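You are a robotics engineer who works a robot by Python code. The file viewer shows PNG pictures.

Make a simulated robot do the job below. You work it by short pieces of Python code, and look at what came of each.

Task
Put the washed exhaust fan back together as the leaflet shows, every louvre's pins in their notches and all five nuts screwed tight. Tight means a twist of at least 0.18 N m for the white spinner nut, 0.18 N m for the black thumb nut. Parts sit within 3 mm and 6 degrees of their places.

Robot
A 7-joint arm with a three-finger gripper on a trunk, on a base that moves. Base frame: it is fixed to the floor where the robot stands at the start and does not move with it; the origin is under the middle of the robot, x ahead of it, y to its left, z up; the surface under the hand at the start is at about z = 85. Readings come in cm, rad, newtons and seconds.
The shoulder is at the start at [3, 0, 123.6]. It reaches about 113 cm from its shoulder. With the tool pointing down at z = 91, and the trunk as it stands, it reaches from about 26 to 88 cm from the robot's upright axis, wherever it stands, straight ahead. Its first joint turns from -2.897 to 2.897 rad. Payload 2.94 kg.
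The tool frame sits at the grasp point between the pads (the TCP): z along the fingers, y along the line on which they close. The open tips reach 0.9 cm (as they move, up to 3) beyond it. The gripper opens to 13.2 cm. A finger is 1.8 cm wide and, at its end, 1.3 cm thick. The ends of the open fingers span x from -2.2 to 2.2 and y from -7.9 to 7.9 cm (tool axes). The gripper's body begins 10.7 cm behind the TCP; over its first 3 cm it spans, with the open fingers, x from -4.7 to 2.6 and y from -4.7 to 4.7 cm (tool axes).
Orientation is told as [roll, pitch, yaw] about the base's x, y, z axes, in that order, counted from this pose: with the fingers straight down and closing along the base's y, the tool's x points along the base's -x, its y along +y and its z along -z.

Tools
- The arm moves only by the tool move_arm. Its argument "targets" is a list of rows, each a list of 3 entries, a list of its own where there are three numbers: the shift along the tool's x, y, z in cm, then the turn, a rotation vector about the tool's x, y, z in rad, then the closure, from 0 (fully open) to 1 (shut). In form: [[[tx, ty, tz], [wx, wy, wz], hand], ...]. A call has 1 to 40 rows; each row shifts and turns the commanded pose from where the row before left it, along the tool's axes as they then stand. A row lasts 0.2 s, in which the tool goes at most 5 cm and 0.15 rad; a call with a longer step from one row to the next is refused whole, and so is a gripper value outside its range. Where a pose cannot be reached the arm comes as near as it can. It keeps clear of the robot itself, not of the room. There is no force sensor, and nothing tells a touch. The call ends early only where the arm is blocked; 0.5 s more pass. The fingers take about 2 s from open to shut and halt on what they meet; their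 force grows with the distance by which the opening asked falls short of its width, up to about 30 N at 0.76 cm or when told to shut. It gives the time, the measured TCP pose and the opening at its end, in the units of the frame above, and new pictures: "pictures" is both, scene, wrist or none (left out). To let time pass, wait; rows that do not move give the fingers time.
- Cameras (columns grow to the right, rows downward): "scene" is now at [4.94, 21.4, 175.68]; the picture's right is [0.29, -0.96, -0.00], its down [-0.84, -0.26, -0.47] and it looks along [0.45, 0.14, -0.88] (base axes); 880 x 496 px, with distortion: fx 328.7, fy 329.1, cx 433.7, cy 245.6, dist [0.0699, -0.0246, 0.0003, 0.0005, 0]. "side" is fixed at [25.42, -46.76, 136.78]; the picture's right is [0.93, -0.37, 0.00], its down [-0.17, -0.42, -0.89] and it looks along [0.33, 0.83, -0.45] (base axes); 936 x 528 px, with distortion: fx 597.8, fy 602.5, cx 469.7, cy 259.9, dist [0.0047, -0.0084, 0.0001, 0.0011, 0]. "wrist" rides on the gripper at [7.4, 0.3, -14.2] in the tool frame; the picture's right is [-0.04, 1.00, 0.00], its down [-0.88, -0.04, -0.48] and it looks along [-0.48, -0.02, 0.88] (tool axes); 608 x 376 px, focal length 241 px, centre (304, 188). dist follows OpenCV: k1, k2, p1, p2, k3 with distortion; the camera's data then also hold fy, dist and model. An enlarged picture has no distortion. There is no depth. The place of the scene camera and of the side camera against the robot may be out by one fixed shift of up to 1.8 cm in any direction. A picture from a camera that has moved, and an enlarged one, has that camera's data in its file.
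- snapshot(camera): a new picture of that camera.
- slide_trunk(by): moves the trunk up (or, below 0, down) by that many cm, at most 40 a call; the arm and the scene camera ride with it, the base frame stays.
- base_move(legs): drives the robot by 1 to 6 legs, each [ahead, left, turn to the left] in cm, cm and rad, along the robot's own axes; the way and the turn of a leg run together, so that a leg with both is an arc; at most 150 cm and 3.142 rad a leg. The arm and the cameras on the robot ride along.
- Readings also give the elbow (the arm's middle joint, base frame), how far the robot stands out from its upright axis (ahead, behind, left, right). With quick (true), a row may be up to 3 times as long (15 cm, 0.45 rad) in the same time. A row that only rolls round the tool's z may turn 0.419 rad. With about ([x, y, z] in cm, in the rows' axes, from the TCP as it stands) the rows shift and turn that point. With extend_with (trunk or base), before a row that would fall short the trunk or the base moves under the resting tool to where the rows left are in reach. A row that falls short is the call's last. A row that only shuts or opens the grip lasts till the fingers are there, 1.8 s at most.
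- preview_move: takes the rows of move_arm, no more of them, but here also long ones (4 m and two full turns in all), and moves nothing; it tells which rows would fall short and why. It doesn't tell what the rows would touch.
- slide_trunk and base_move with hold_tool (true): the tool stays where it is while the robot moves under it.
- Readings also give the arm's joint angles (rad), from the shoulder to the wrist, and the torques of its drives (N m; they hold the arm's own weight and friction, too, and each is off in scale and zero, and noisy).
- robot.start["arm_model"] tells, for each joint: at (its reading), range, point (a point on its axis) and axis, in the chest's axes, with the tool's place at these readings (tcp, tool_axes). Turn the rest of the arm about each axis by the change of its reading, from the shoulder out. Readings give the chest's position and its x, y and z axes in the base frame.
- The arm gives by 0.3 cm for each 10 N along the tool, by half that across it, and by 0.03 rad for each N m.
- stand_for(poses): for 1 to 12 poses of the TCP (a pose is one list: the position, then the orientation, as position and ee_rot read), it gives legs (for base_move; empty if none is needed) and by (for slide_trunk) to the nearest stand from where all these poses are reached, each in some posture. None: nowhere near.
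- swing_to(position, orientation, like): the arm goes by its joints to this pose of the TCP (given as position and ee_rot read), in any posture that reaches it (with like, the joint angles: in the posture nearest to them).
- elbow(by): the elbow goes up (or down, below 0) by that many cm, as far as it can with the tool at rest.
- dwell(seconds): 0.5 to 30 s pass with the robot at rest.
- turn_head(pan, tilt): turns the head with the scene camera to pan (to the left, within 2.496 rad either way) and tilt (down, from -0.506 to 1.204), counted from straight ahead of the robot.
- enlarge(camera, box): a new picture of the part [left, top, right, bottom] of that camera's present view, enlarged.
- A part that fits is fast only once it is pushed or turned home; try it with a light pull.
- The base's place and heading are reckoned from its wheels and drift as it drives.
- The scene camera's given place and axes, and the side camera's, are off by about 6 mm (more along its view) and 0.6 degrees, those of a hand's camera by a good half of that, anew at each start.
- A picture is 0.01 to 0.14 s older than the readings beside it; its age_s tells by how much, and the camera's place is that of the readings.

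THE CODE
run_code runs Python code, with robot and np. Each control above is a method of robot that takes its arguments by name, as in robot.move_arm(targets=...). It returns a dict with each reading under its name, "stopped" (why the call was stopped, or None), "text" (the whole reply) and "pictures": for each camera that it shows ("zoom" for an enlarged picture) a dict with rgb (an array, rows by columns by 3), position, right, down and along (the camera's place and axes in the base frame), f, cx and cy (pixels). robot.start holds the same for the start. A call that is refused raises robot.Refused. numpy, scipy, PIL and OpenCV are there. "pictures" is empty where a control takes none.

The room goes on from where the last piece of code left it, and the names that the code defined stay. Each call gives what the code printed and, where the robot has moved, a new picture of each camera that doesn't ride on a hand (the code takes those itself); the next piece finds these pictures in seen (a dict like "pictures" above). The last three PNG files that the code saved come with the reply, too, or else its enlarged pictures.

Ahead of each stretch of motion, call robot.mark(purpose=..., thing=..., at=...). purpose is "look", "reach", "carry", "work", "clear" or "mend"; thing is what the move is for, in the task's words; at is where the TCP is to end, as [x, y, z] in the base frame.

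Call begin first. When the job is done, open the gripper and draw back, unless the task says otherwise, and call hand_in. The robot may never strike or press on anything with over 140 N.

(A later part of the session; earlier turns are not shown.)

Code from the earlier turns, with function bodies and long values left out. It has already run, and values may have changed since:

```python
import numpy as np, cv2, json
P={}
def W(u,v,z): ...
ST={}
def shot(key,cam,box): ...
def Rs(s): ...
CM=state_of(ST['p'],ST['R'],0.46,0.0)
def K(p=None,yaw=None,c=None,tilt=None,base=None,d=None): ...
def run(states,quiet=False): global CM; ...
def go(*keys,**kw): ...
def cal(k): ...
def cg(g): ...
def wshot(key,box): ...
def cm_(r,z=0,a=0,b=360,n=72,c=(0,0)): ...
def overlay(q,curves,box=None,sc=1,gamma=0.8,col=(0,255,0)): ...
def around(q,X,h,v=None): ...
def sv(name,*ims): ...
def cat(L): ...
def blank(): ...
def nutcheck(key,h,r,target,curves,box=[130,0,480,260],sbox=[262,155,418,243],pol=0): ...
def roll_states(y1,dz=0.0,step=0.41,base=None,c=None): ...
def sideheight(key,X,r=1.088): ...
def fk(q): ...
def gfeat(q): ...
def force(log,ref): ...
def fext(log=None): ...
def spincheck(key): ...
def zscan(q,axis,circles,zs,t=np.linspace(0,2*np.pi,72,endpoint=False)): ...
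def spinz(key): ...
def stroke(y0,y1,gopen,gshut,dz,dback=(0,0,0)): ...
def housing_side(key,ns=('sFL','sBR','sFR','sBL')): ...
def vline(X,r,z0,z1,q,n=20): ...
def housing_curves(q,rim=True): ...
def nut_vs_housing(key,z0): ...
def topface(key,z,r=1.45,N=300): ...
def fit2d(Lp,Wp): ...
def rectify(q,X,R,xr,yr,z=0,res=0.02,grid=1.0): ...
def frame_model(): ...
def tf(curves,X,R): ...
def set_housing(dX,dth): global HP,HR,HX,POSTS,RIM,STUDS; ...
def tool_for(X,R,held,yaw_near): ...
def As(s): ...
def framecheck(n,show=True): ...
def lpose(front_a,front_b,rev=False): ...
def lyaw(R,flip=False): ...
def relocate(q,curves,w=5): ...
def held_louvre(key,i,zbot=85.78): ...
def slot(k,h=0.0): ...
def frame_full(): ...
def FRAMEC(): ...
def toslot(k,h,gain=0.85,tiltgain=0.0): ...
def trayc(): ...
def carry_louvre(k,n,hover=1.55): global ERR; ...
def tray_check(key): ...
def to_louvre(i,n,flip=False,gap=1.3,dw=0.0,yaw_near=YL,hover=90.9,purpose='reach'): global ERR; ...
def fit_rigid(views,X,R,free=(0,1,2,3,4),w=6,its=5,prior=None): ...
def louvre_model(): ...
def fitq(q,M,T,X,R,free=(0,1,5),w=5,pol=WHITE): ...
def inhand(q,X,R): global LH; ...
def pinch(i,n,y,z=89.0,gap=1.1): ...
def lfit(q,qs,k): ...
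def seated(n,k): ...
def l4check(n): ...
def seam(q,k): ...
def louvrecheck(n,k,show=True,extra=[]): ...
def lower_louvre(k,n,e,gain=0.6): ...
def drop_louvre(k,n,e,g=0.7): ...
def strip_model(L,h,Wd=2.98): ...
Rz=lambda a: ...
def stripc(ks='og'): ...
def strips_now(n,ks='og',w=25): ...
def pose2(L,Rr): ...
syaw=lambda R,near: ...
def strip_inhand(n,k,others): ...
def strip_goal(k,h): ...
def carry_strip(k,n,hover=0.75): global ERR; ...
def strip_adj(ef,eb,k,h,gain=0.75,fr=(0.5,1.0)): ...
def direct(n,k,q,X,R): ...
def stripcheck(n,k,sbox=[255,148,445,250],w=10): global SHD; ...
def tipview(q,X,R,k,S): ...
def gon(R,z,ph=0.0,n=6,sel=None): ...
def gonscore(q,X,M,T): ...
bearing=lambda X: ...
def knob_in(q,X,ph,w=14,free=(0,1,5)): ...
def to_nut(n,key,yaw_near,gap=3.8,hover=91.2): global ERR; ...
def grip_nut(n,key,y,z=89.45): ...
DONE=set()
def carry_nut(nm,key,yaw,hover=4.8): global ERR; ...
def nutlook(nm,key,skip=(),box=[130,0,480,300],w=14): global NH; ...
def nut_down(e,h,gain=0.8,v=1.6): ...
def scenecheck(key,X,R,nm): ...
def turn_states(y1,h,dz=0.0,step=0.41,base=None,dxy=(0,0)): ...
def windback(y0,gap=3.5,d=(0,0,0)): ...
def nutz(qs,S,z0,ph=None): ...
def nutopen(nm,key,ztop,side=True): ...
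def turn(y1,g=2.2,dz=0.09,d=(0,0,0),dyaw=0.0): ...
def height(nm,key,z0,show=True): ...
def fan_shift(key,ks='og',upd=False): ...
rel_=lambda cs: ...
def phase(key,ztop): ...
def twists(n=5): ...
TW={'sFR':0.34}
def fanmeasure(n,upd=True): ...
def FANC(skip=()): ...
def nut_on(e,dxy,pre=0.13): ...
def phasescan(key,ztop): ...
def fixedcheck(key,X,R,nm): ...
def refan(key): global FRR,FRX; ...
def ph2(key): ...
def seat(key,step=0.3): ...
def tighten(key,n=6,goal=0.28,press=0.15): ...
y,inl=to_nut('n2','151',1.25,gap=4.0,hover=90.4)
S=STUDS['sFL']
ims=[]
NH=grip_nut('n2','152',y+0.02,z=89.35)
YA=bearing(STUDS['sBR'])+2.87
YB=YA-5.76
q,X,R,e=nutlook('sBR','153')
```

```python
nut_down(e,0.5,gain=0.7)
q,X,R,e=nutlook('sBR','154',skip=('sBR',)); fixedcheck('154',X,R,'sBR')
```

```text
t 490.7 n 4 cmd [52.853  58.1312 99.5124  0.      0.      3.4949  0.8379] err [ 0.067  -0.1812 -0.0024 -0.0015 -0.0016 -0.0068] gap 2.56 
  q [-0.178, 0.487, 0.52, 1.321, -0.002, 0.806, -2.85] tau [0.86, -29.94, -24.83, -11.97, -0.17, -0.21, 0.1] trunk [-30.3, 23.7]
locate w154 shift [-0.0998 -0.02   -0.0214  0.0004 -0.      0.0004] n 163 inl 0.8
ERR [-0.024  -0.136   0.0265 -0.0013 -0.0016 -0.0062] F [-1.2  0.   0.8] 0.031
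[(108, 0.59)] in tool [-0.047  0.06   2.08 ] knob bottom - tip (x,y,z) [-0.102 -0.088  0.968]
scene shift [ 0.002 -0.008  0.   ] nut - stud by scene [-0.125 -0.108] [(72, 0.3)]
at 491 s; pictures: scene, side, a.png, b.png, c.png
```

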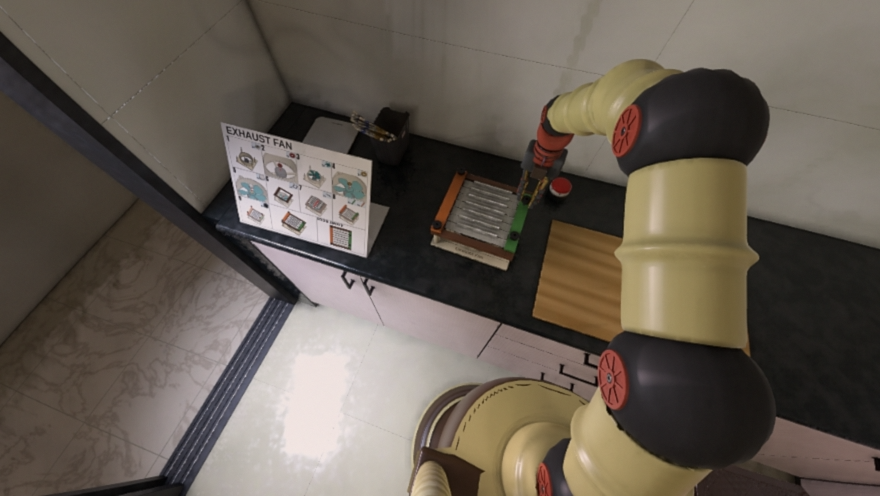

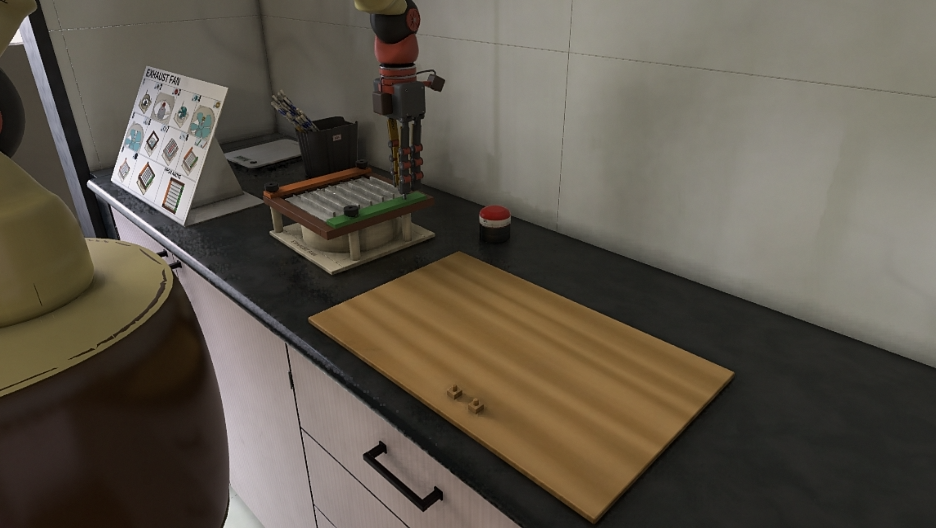

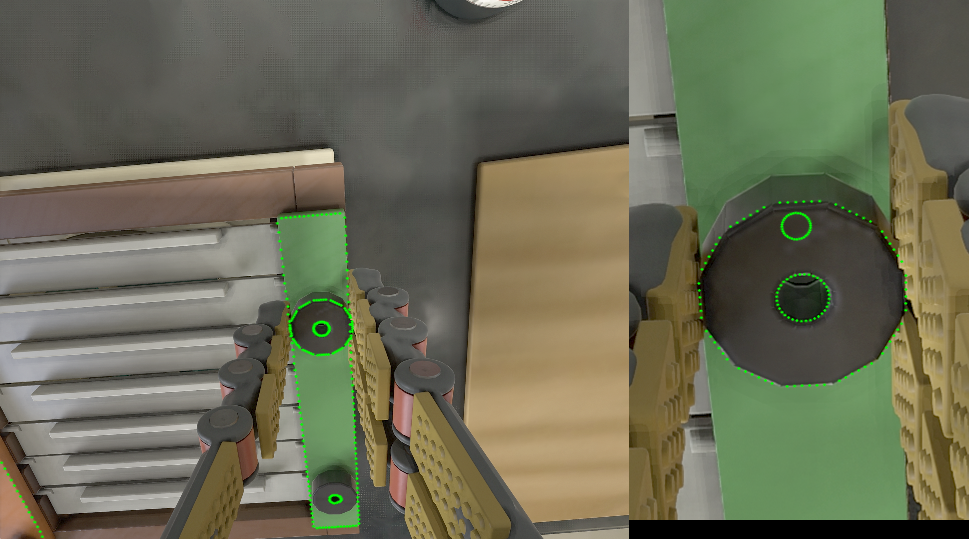

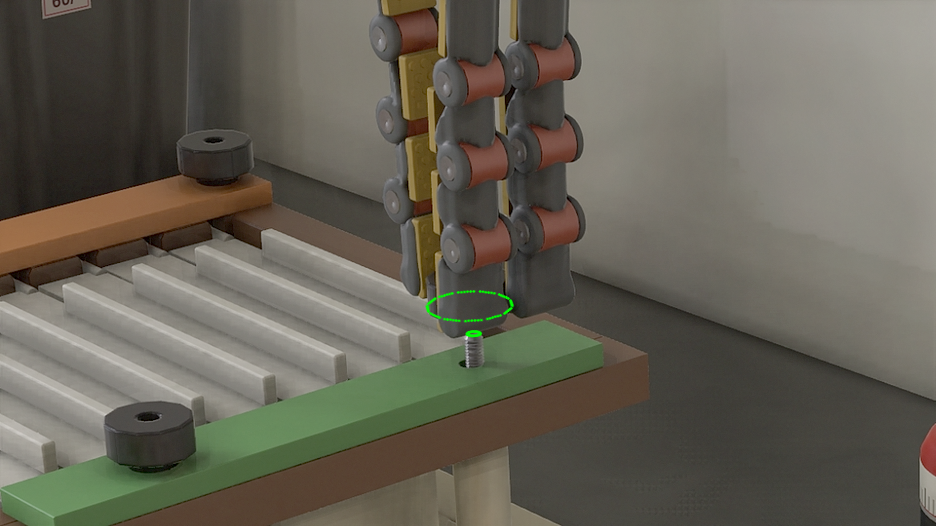

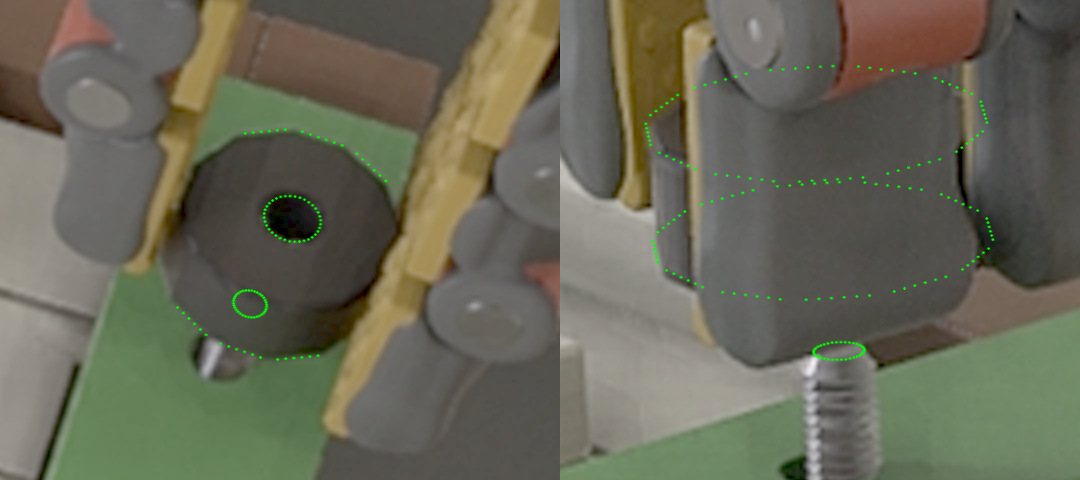

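```python
run([K(d=[0.08,0.07,-0.18]),K(d=[0.08,0.07,-0.33])])
q,X,R,e=nutlook('sBR','155',skip=('sBR',)); blank()
```

```text
t 491.5 n 2 cmd [52.933  58.2012 99.1824  0.      0.      3.4949  0.8379] err [ 0.047  -0.2212 -0.0224 -0.0015 -0.0016 -0.0068] gap 2.56 
  q [-0.178, 0.494, 0.52, 1.318, -0.002, 0.803, -2.852] tau [0.94, -30.24, -24.89, -11.84, -0.15, -0.22, 0.08] trunk [-30.3, 23.7]
locate w155 shift [-0.073  -0.0088  0.036   0.0008  0.0002  0.0002] n 160 inl 0.76
ERR [-0.0145 -0.1972  0.0344 -0.0023 -0.0018 -0.0055] F [-1.   0.1  0.6] 0.011
[(108, 0.56)] in tool [-0.048  0.062  2.08 ] knob bottom - tip (x,y,z) [-0.012 -0.083  0.646]
at 492 s; pictures: scene, side, b.png, a.png
```

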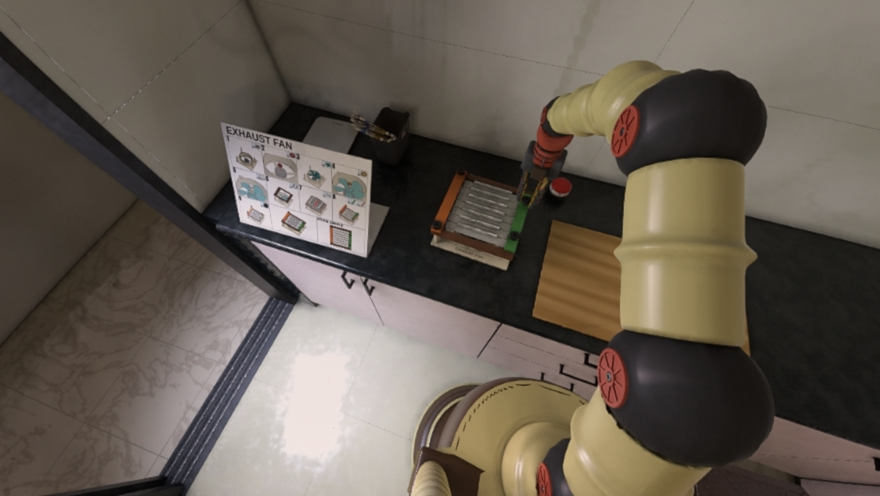

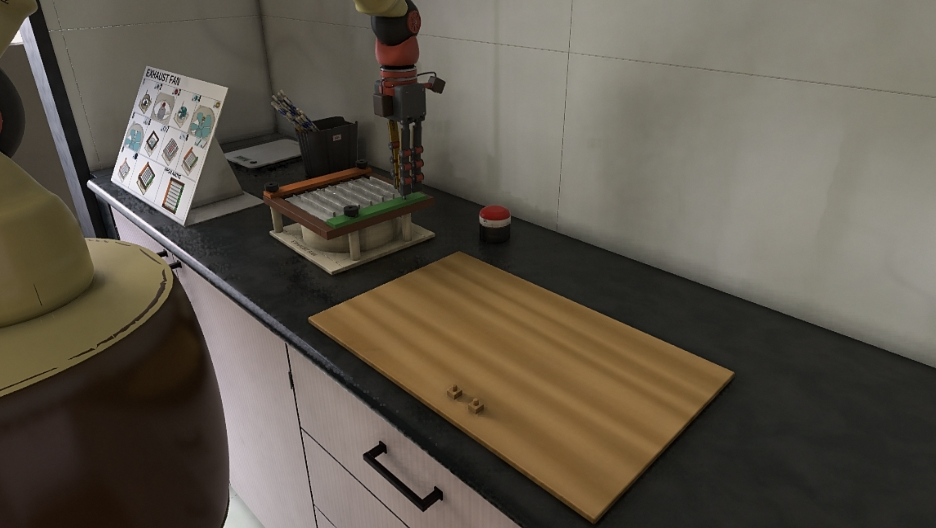

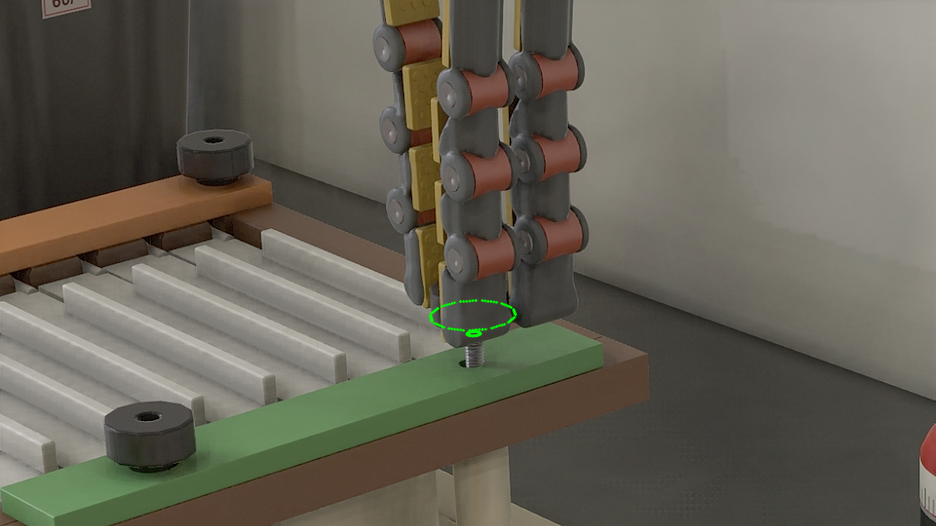

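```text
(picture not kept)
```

```python
ok=nut_on(e,(0.0,0.06),pre=0.13)
q,X,R,e=nutlook('sBR','156',skip=('sBR',)); blank()
```

```text
t 492.7 n 3 cmd [52.933  58.2612 98.7561  0.      0.      3.4949  0.8379] err [ 0.037  -0.3012 -0.0961 -0.0015 -0.0016 -0.0068] gap 2.56 
  q [-0.176, 0.499, 0.524, 1.316, -0.002, 0.796, -2.852] tau [1.64, -29.85, -24.87, -11.73, -0.2, -0.15, 0.05] trunk [-30.3, 23.7]
dF [-0.193   0.5259  0.1993]
t 493.3 n 2 cmd [52.933  58.2612 98.3361  0.      0.      3.4949  0.8379] err [ 0.057  -0.2812  0.0839 -0.0019 -0.0007 -0.0048] gap 2.56 
  q [-0.178, 0.504, 0.524, 1.314, -0.002, 0.796, -2.852] tau [2.53, -27.8, -24.01, -11.86, -0.54, -0.7, 0.07] trunk [-30.3, 23.7]
dF [-2.4357  0.7772  3.7521] [52.99 57.98 98.42]
locate w156 shift [-0.0339  0.024   0.0546  0.0002  0.0002  0.0001] n 141 inl 0.79
ERR [-0.0479 -0.1928  0.1629 -0.0028  0.0006 -0.0042] F [-3.5  0.9  4.4] 0.001
[(108, 0.6)] in tool [-0.036  0.059  2.08 ] knob bottom - tip (x,y,z) [-0.04  -0.013 -0.071]
at 493 s; pictures: scene, side, b.png, a.png
```

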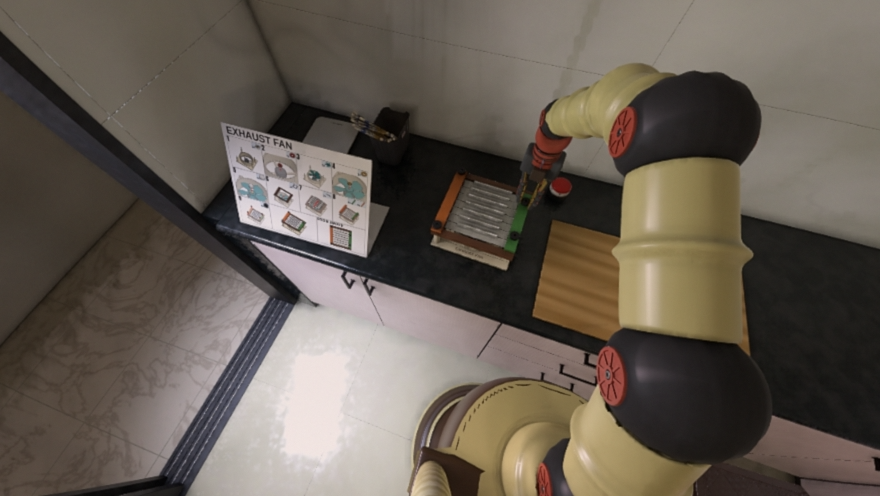

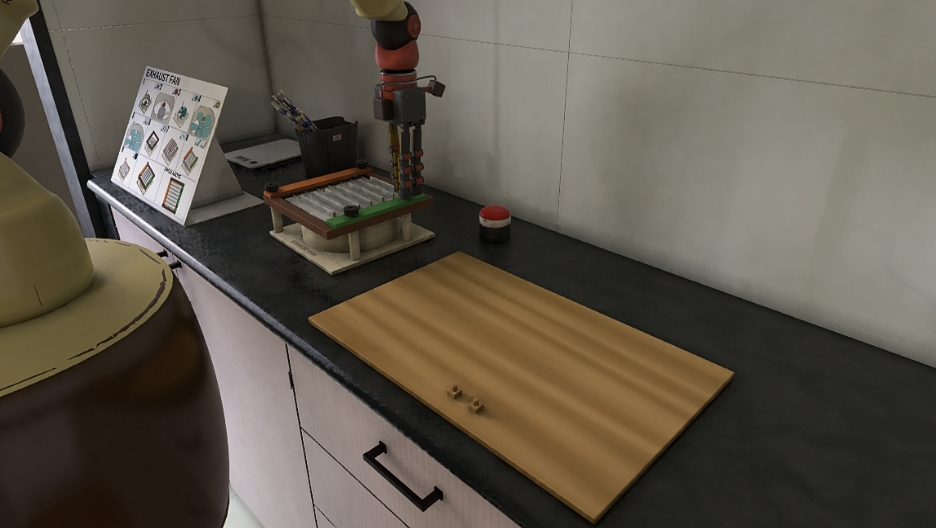

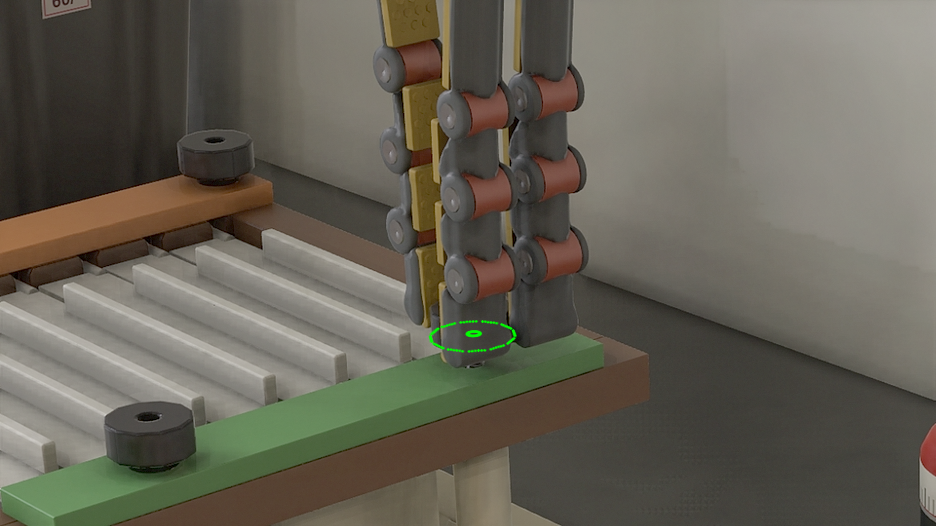

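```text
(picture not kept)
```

```python
robot.mark(purpose='work',thing='black thumb nut',at=list(ST['p']))
run(turn_states(YB,NH[0],dz=0.05,dxy=(-0.04,0.01))); z=height('sBR','157',96.32); fan_shift('s157h')
run(windback(YA,d=Rs(CM)@[NH[0][0],NH[0][1],0]+[0,0,0.05])); off,rel,z2=nutopen('sBR','158',z)
```

```text
t 497.0 n 15 cmd [52.8572 58.2687 98.2861  0.      0.     -2.2611  0.8379] err [ 0.0728 -0.0987  0.0039  0.0014  0.0001 -0.0029] gap 2.56 
  q [-0.178, 0.503, 0.527, 1.316, 0.002, 0.789, 2.902] tau [2.3, -28.52, -24.19, -12.04, -0.37, -0.57, 0.02] trunk [-30.3, 23.7]
top z 96.28 gap to strip 0.32 ph 0.35 score 3.31 F [-2.7 -0.1  3.3] twist -0.048
[-0.015 -0.227] -0.0091 [(172, 0.43)] o [ 0.025 -0.023] -0.0002 [(115, 0.07)] g [-0.006 -0.013] -0.0012 [(116, 0.14)]
t 501.0 n 16 cmd [52.8799 58.2037 98.3361  0.      0.      3.4989  0.7318] err [ 0.1701 -0.2437  0.0039 -0.0044  0.0005  0.0012] gap 3.53 
  q [-0.176, 0.503, 0.525, 1.316, -0.002, 0.792, -2.864] tau [1.3, -29.21, -25.09, -12.12, -0.05, -0.07, 0.12] trunk [-30.3, 23.7]
nut in tool [ 0.024 -0.056  2.08 ] world off [0.003 0.055] flat phase 0.017 inl 0.98
side: top z 96.23 gap to strip 0.27 score 2.16
at 501 s; pictures: scene, side, a.png
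```

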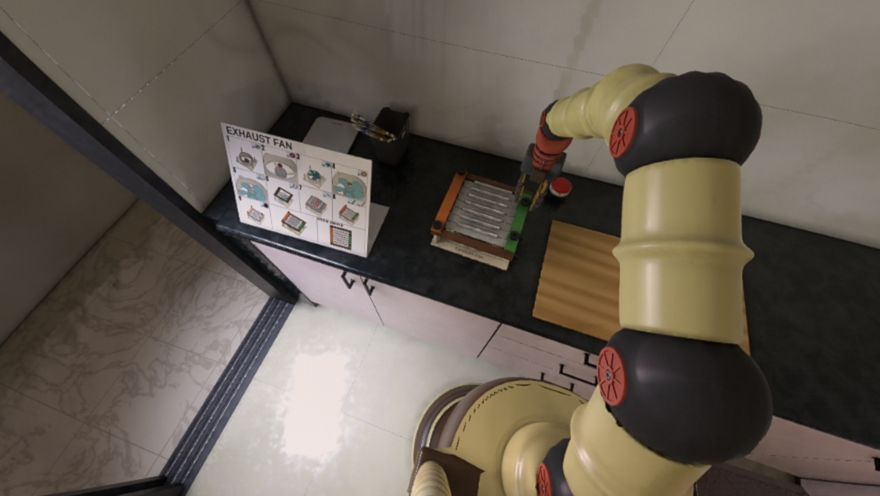

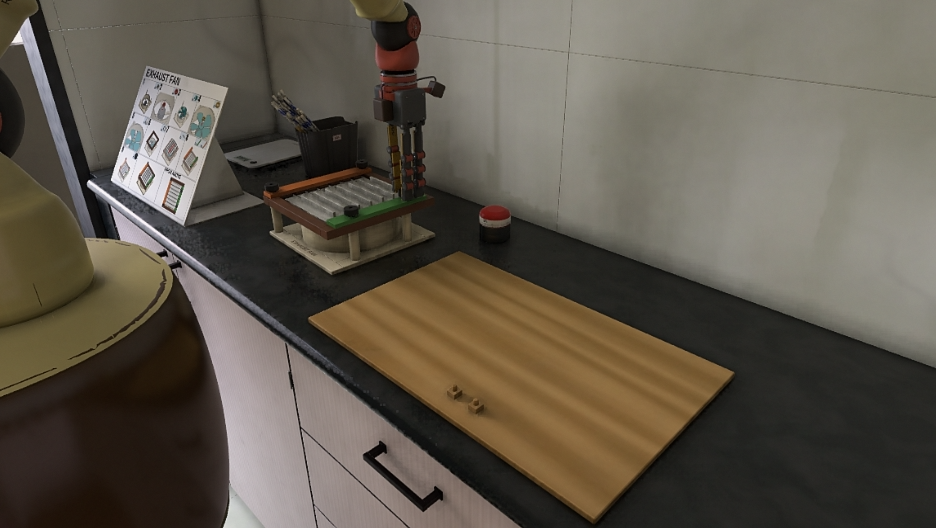

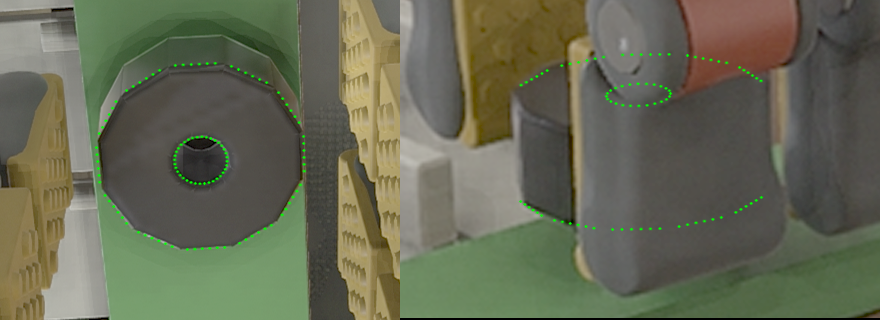

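```python
turn(YB,dz=0.13); z=height('sBR','159',96.19)
F=fext()[0]-[-1.1,0.1,0.7]; d=np.r_[np.clip(F[:2]*0.015,-0.06,0.06),0.04]
run(windback(YA,d=d)); turn(YB,dz=0.13); z=height('sBR','160',z-0.09); fan_shift('s160h')
```

```text
t 505.3 n 16 cmd [52.8799 58.2037 98.2061  0.      0.     -2.2611  0.8303] err [-0.0199 -0.1337  0.2039 -0.0004  0.0042 -0.0069] gap 2.52 
  q [-0.175, 0.506, 0.527, 1.312, 0.005, 0.794, 2.899] tau [2.22, -28.54, -24.0, -11.66, -0.44, -0.55, 0.04] trunk [-30.3, 23.7]
top z 96.19 gap to strip 0.23 ph 0.35 score 3.23 F [-2.1  0.3  3.4] twist -0.029
t 510.0 n 16 cmd [52.865  58.2063 98.2461  0.      0.      3.4989  0.7318] err [ 0.095  -0.2263 -0.0761 -0.0015 -0.0016  0.0022] gap 3.48 
  q [-0.176, 0.501, 0.527, 1.321, -0.002, 0.784, -2.866] tau [0.88, -30.15, -24.67, -11.71, -0.2, -0.2, 0.11] trunk [-30.3, 23.7]
t 514.1 n 16 cmd [52.865  58.2063 98.1161  0.      0.     -2.2611  0.8303] err [ 0.275  -0.1763 -0.0361  0.0006  0.0008 -0.0079] gap 2.52 
  q [-0.176, 0.506, 0.525, 1.314, 0.005, 0.791, 2.901] tau [2.28, -28.46, -23.19, -10.54, -0.63, 0.05, 0.08] trunk [-30.3, 23.7]
top z 96.11 gap to strip 0.15 ph 0.42 score 3.4 F [-1.1  1.8  3. ] twist 0.011
[-0.014 -0.221] -0.0091 [(170, 0.37)] o [ 0.026 -0.024] -0.0001 [(116, 0.07)] g [-0.008 -0.014] -0.0014 [(114, 0.12)]
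at 514 s; pictures: scene, side, a.png
```

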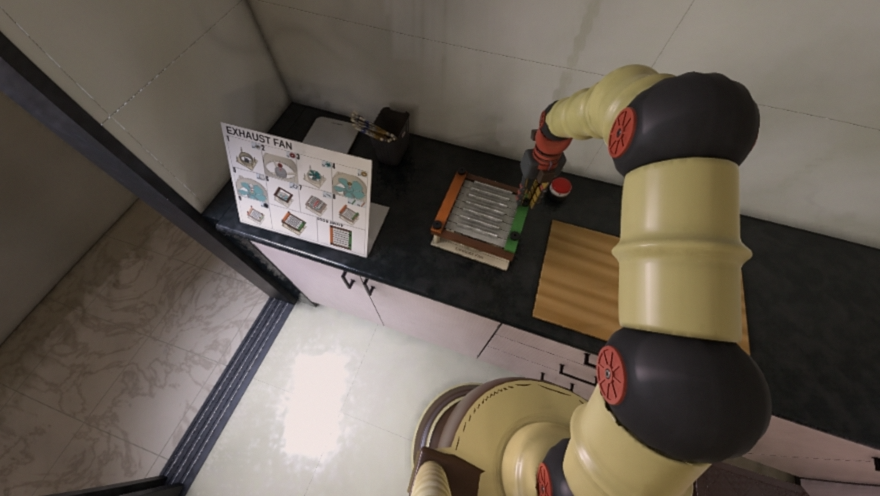

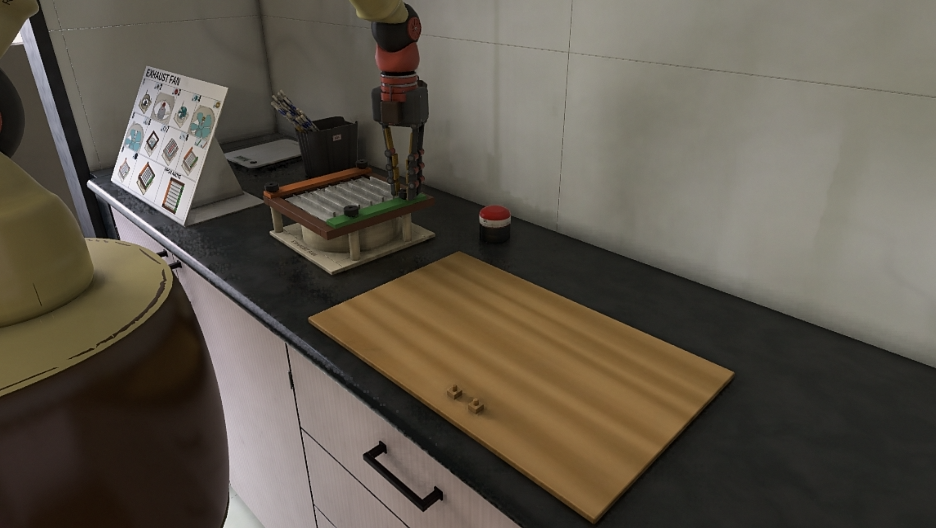

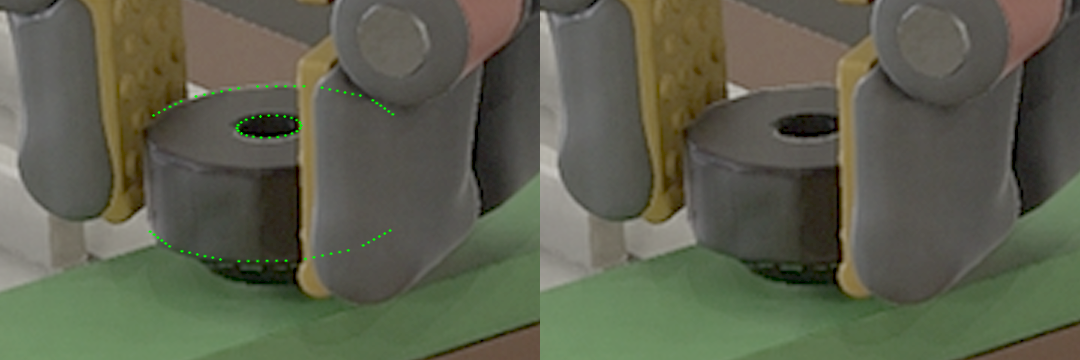

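```python
run(windback(YA,d=np.array([0.0,0.02,0.05]))); turn(YB,dz=0.12); z=height('sBR','161',96.02); fan_shift('s161h')
```

```text
t 518.4 n 16 cmd [52.865  58.2263 98.1661  0.      0.      3.4989  0.7318] err [ 0.105  -0.1763 -0.0061 -0.0014 -0.0048  0.0052] gap 3.54 
  q [-0.178, 0.503, 0.527, 1.319, -0.003, 0.784, -2.864] tau [0.87, -30.07, -24.63, -11.57, -0.15, -0.17, 0.06] trunk [-30.3, 23.7]
t 522.4 n 16 cmd [52.865  58.2263 98.0461  0.      0.     -2.2611  0.8303] err [ 0.125  -0.1763  0.1039  0.0009  0.0058 -0.002 ] gap 2.51 
  q [-0.176, 0.51, 0.525, 1.312, 0.005, 0.792, 2.896] tau [1.07, -30.07, -25.92, -13.28, -0.37, -1.06, 0.09] trunk [-30.3, 23.7]
top z 96.02 gap to strip 0.06 ph 0.35 score 3.27 F [-3.  -1.5  1.7] twist 0.021
[-0.014 -0.226] -0.0091 [(170, 0.32)] o [ 0.026 -0.024] -0.0001 [(115, 0.08)] g [-0.006 -0.013] -0.0014 [(112, 0.13)]
at 522 s; pictures: scene, side, a.png
```

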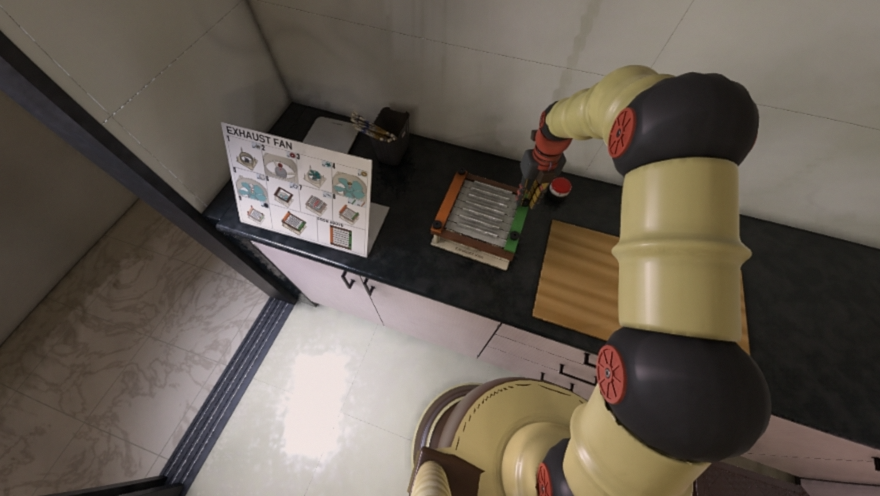

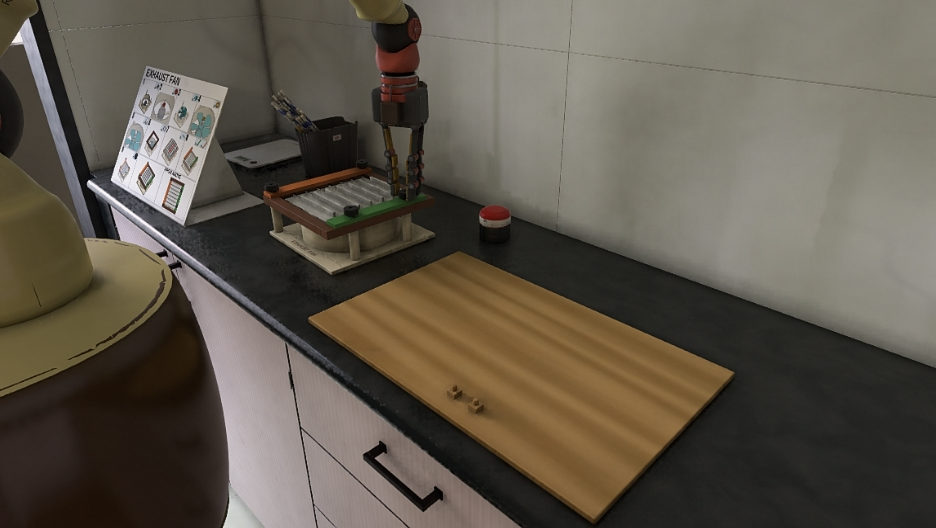

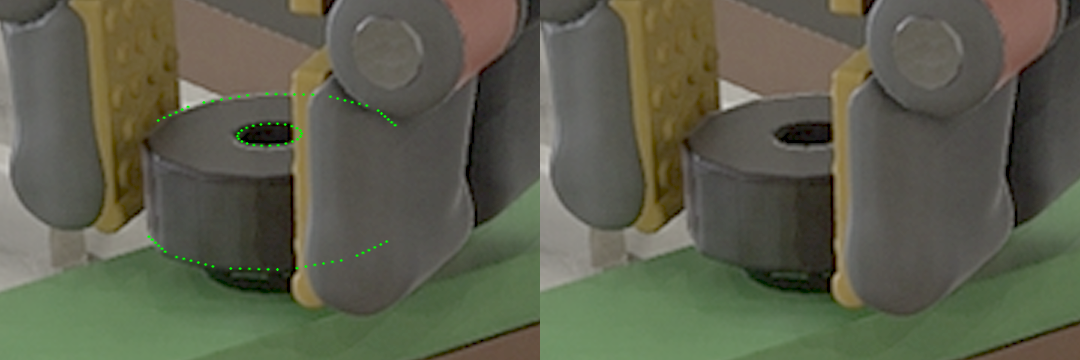

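```python
run(windback(YB+7*np.pi/6,d=np.array([-0.02,-0.02,0.02]))); off,rel,z2=nutopen('sBR','162',96.02)
turn(CM[5]-0.8,dz=0.04,d=np.r_[off[:2]*0.4,0.0])
def ph2(key):
    wshot('w'+key,[260,130,350,215]); q=cal('w'+key); Tp,TR=q['T']
    X,_,_,_=fit_rigid([(q,*cm_(1.335,-0.03,n=72),1,0)],np.r_[Tp[:2],96.01],np.eye(3),free=(0,1),w=16); ax=np.arctan2(TR[1,0],TR[0,0])
    phs=np.arange(0,np.pi/6,0.01); sc=[]
    for p_ in phs:
        g1=gon(1.36,-0.03,p_,n=10,sel=lambda a:np.cos(a-ax)<-0.3); g2=gon(1.36,-1.0,p_,n=10,sel=lambda a:np.cos(a-ax)>0.6); g=cat([g1,g2])
        sc.append(max(gonscore(q,X+[dx,dy,0],*g) for dx in (-.03,0,.03) for dy in (-.03,0,.03)))
    return round(phs[int(np.argmax(sc))],3)
s=seat('163'); print(s)
```

```text
t 525.4 n 11 cmd [52.845  58.2063 98.0661  0.      0.      1.4041  0.7318] err [ 0.035  -0.1063 -0.2461 -0.0012 -0.0008 -0.0001] gap 3.47 
  q [-0.178, 0.506, 0.527, 1.319, -0.002, 0.782, -0.764] tau [0.93, -29.94, -24.67, -12.02, -0.21, -0.17, 0.14] trunk [-30.3, 23.7]
nut in tool [ 0.087 -0.045  1.838] world off [ 0.033 -0.096] flat phase 0.102 inl 0.9
side: top z 96.0 gap to strip 0.04 score 4.31
t 527.2 n 4 cmd [52.8581 58.1678 98.0261  0.      0.      0.6041  0.8303] err [-0.0081 -0.0978 -0.1961 -0.0039 -0.0014 -0.0001] gap 2.53 
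  q [-0.178, 0.504, 0.529, 1.321, -0.005, 0.78, 0.04] tau [2.11, -29.74, -25.89, -12.93, -0.29, -0.43, 0.02] trunk [-30.3, 23.7]
(array([-0.9234,  1.4789,  0.0108]), np.float64(-0.04941414414266561)) 0.46
yaw 0.3 (array([-1.4724,  1.6438, -0.192 ]), np.float64(0.05223301253596446)) nut followed 0.3 2.53
yaw 0.0 (array([-2.2522,  2.7527,  0.2753]), np.float64(-0.01728433578150891)) nut followed 0.304 2.53
yaw -0.3 (array([-1.5329,  1.7999,  0.0508]), np.float64(0.03460227117122615)) nut followed 0.3 2.53
yaw -0.6 (array([-1.9074,  1.8855,  0.0671]), np.float64(0.03475146097401116)) nut followed 0.174 2.53
True
at 530 s; pictures: scene, side, a.png
```

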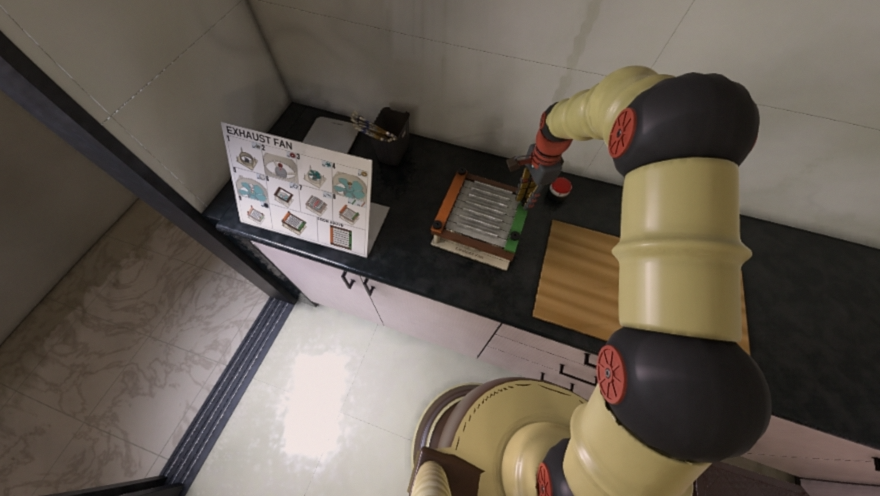

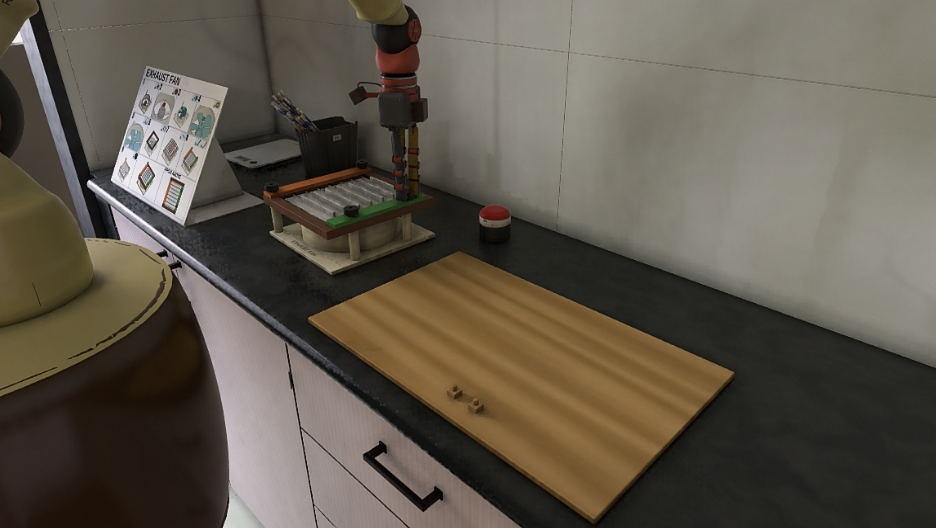

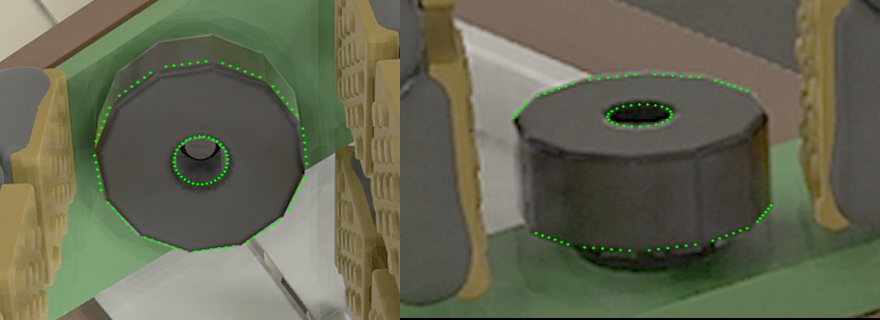

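```python
T=tighten('164',n=9,press=0.12); fan_shift('s164h'); z=height('sBR','164',96.0)
```

```text
(array([-2.6626,  3.1048,  2.2643]), np.float64(-0.024851754860630383)) 0.3
-0.72 [-3.4  3.3  3.9] 0.065 0.18 2.5
-0.84 [-2.1  4.2  1.3] -0.056 0.0 2.5
-0.96 [-2.5  2.9  2.1] 0.114 0.47 2.5
-1.08 [-1.8  3.9  1.2] 0.154 0.35 2.5
-1.2 [-3.   4.2  0.3] 0.133 0.23 2.5
-1.32 [-2.5  4.8 -0.7] 0.253 0.11 2.5
-1.44 [-2.3  2.8  1.8] 0.433 0.0 2.5
[-0.015 -0.222] -0.0089 [(172, 0.31)] o [ 0.028 -0.026] -0.0002 [(115, 0.07)] g [-0.007 -0.015] -0.0008 [(111, 0.13)]
top z 95.98 gap to strip 0.02 ph 0.07 score 3.73 F [-2.3  2.8  1.8] twist 0.433
at 535 s; pictures: scene, side, a.png
```

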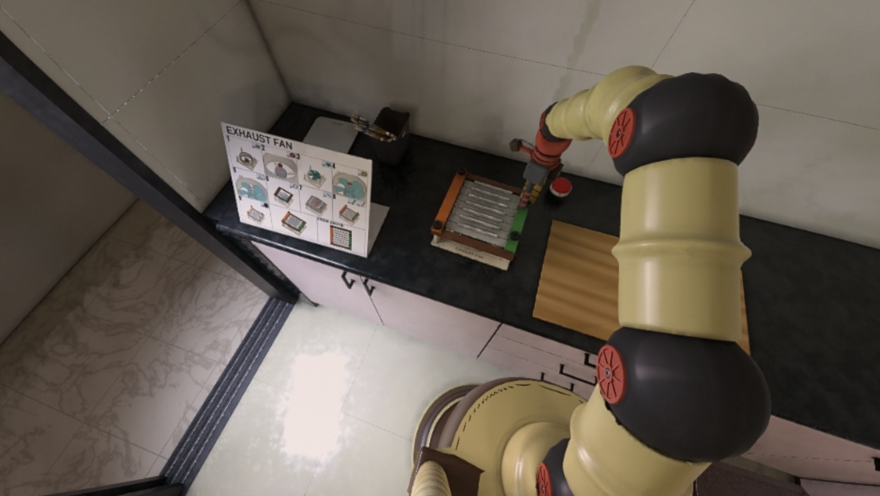

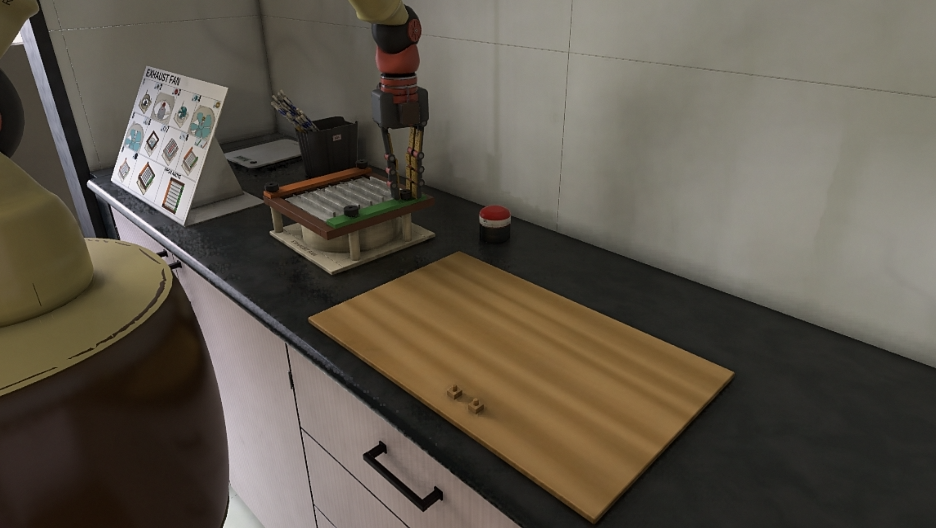

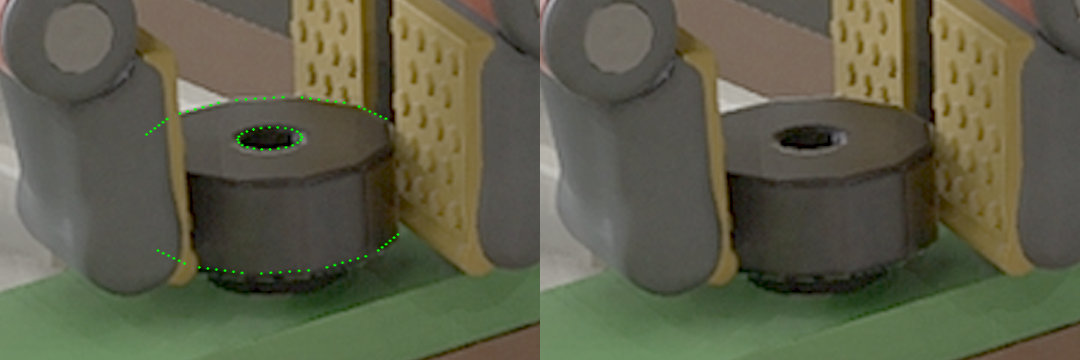

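```python
DONE.add('sBR'); TW['sBR']=0.4
E=W(58,14,112)
robot.mark(purpose='clear',thing='black thumb nut',at=list(E))
run([K(c=cg(4.0),d=[0,0,0.25])]); print(ph2('165'))
go(K(p=[CM[0],CM[1],104.5],c=cg(5.0)),K(p=E,yaw=-0.6,c=0.0),v=4.0,w=0.13)
shot('s166','side',[255,148,445,278]); shot('c166','scene',[420,162,545,272])
sv('a.png',overlay(cal('s166'),[],None,1)); sv('b.png',overlay(cal('c166'),[],None,1.2))
```

```text
t 536.4 n 1 cmd [52.8581 58.1678 98.1561  0.      0.     -1.4359  0.6939] err [ 0.0519 -0.2378  0.0239 -0.0028 -0.0014 -0.0001] gap 3.99 
  q [-0.176, 0.503, 0.527, 1.319, 0.002, 0.789, 2.072] tau [0.67, -29.9, -24.6, -11.74, -0.23, -0.28, 0.12] trunk [-30.3, 23.7]
0.51
t 538.9 n 10 cmd [ 47.6484  35.9114 112.       0.       0.      -0.6      0.    ] err [ 0.1416 -0.4714 -0.03    0.0066 -0.0045 -0.001 ] gap 13.2 
  q [0.133, 0.007, 0.548, 1.735, 0.007, 0.845, 0.927] tau [0.7, -18.29, -21.82, -12.66, -0.09, -0.17, 0.07] trunk [-30.3, 23.7]
at 539 s; pictures: scene, side, a.png, b.png
```

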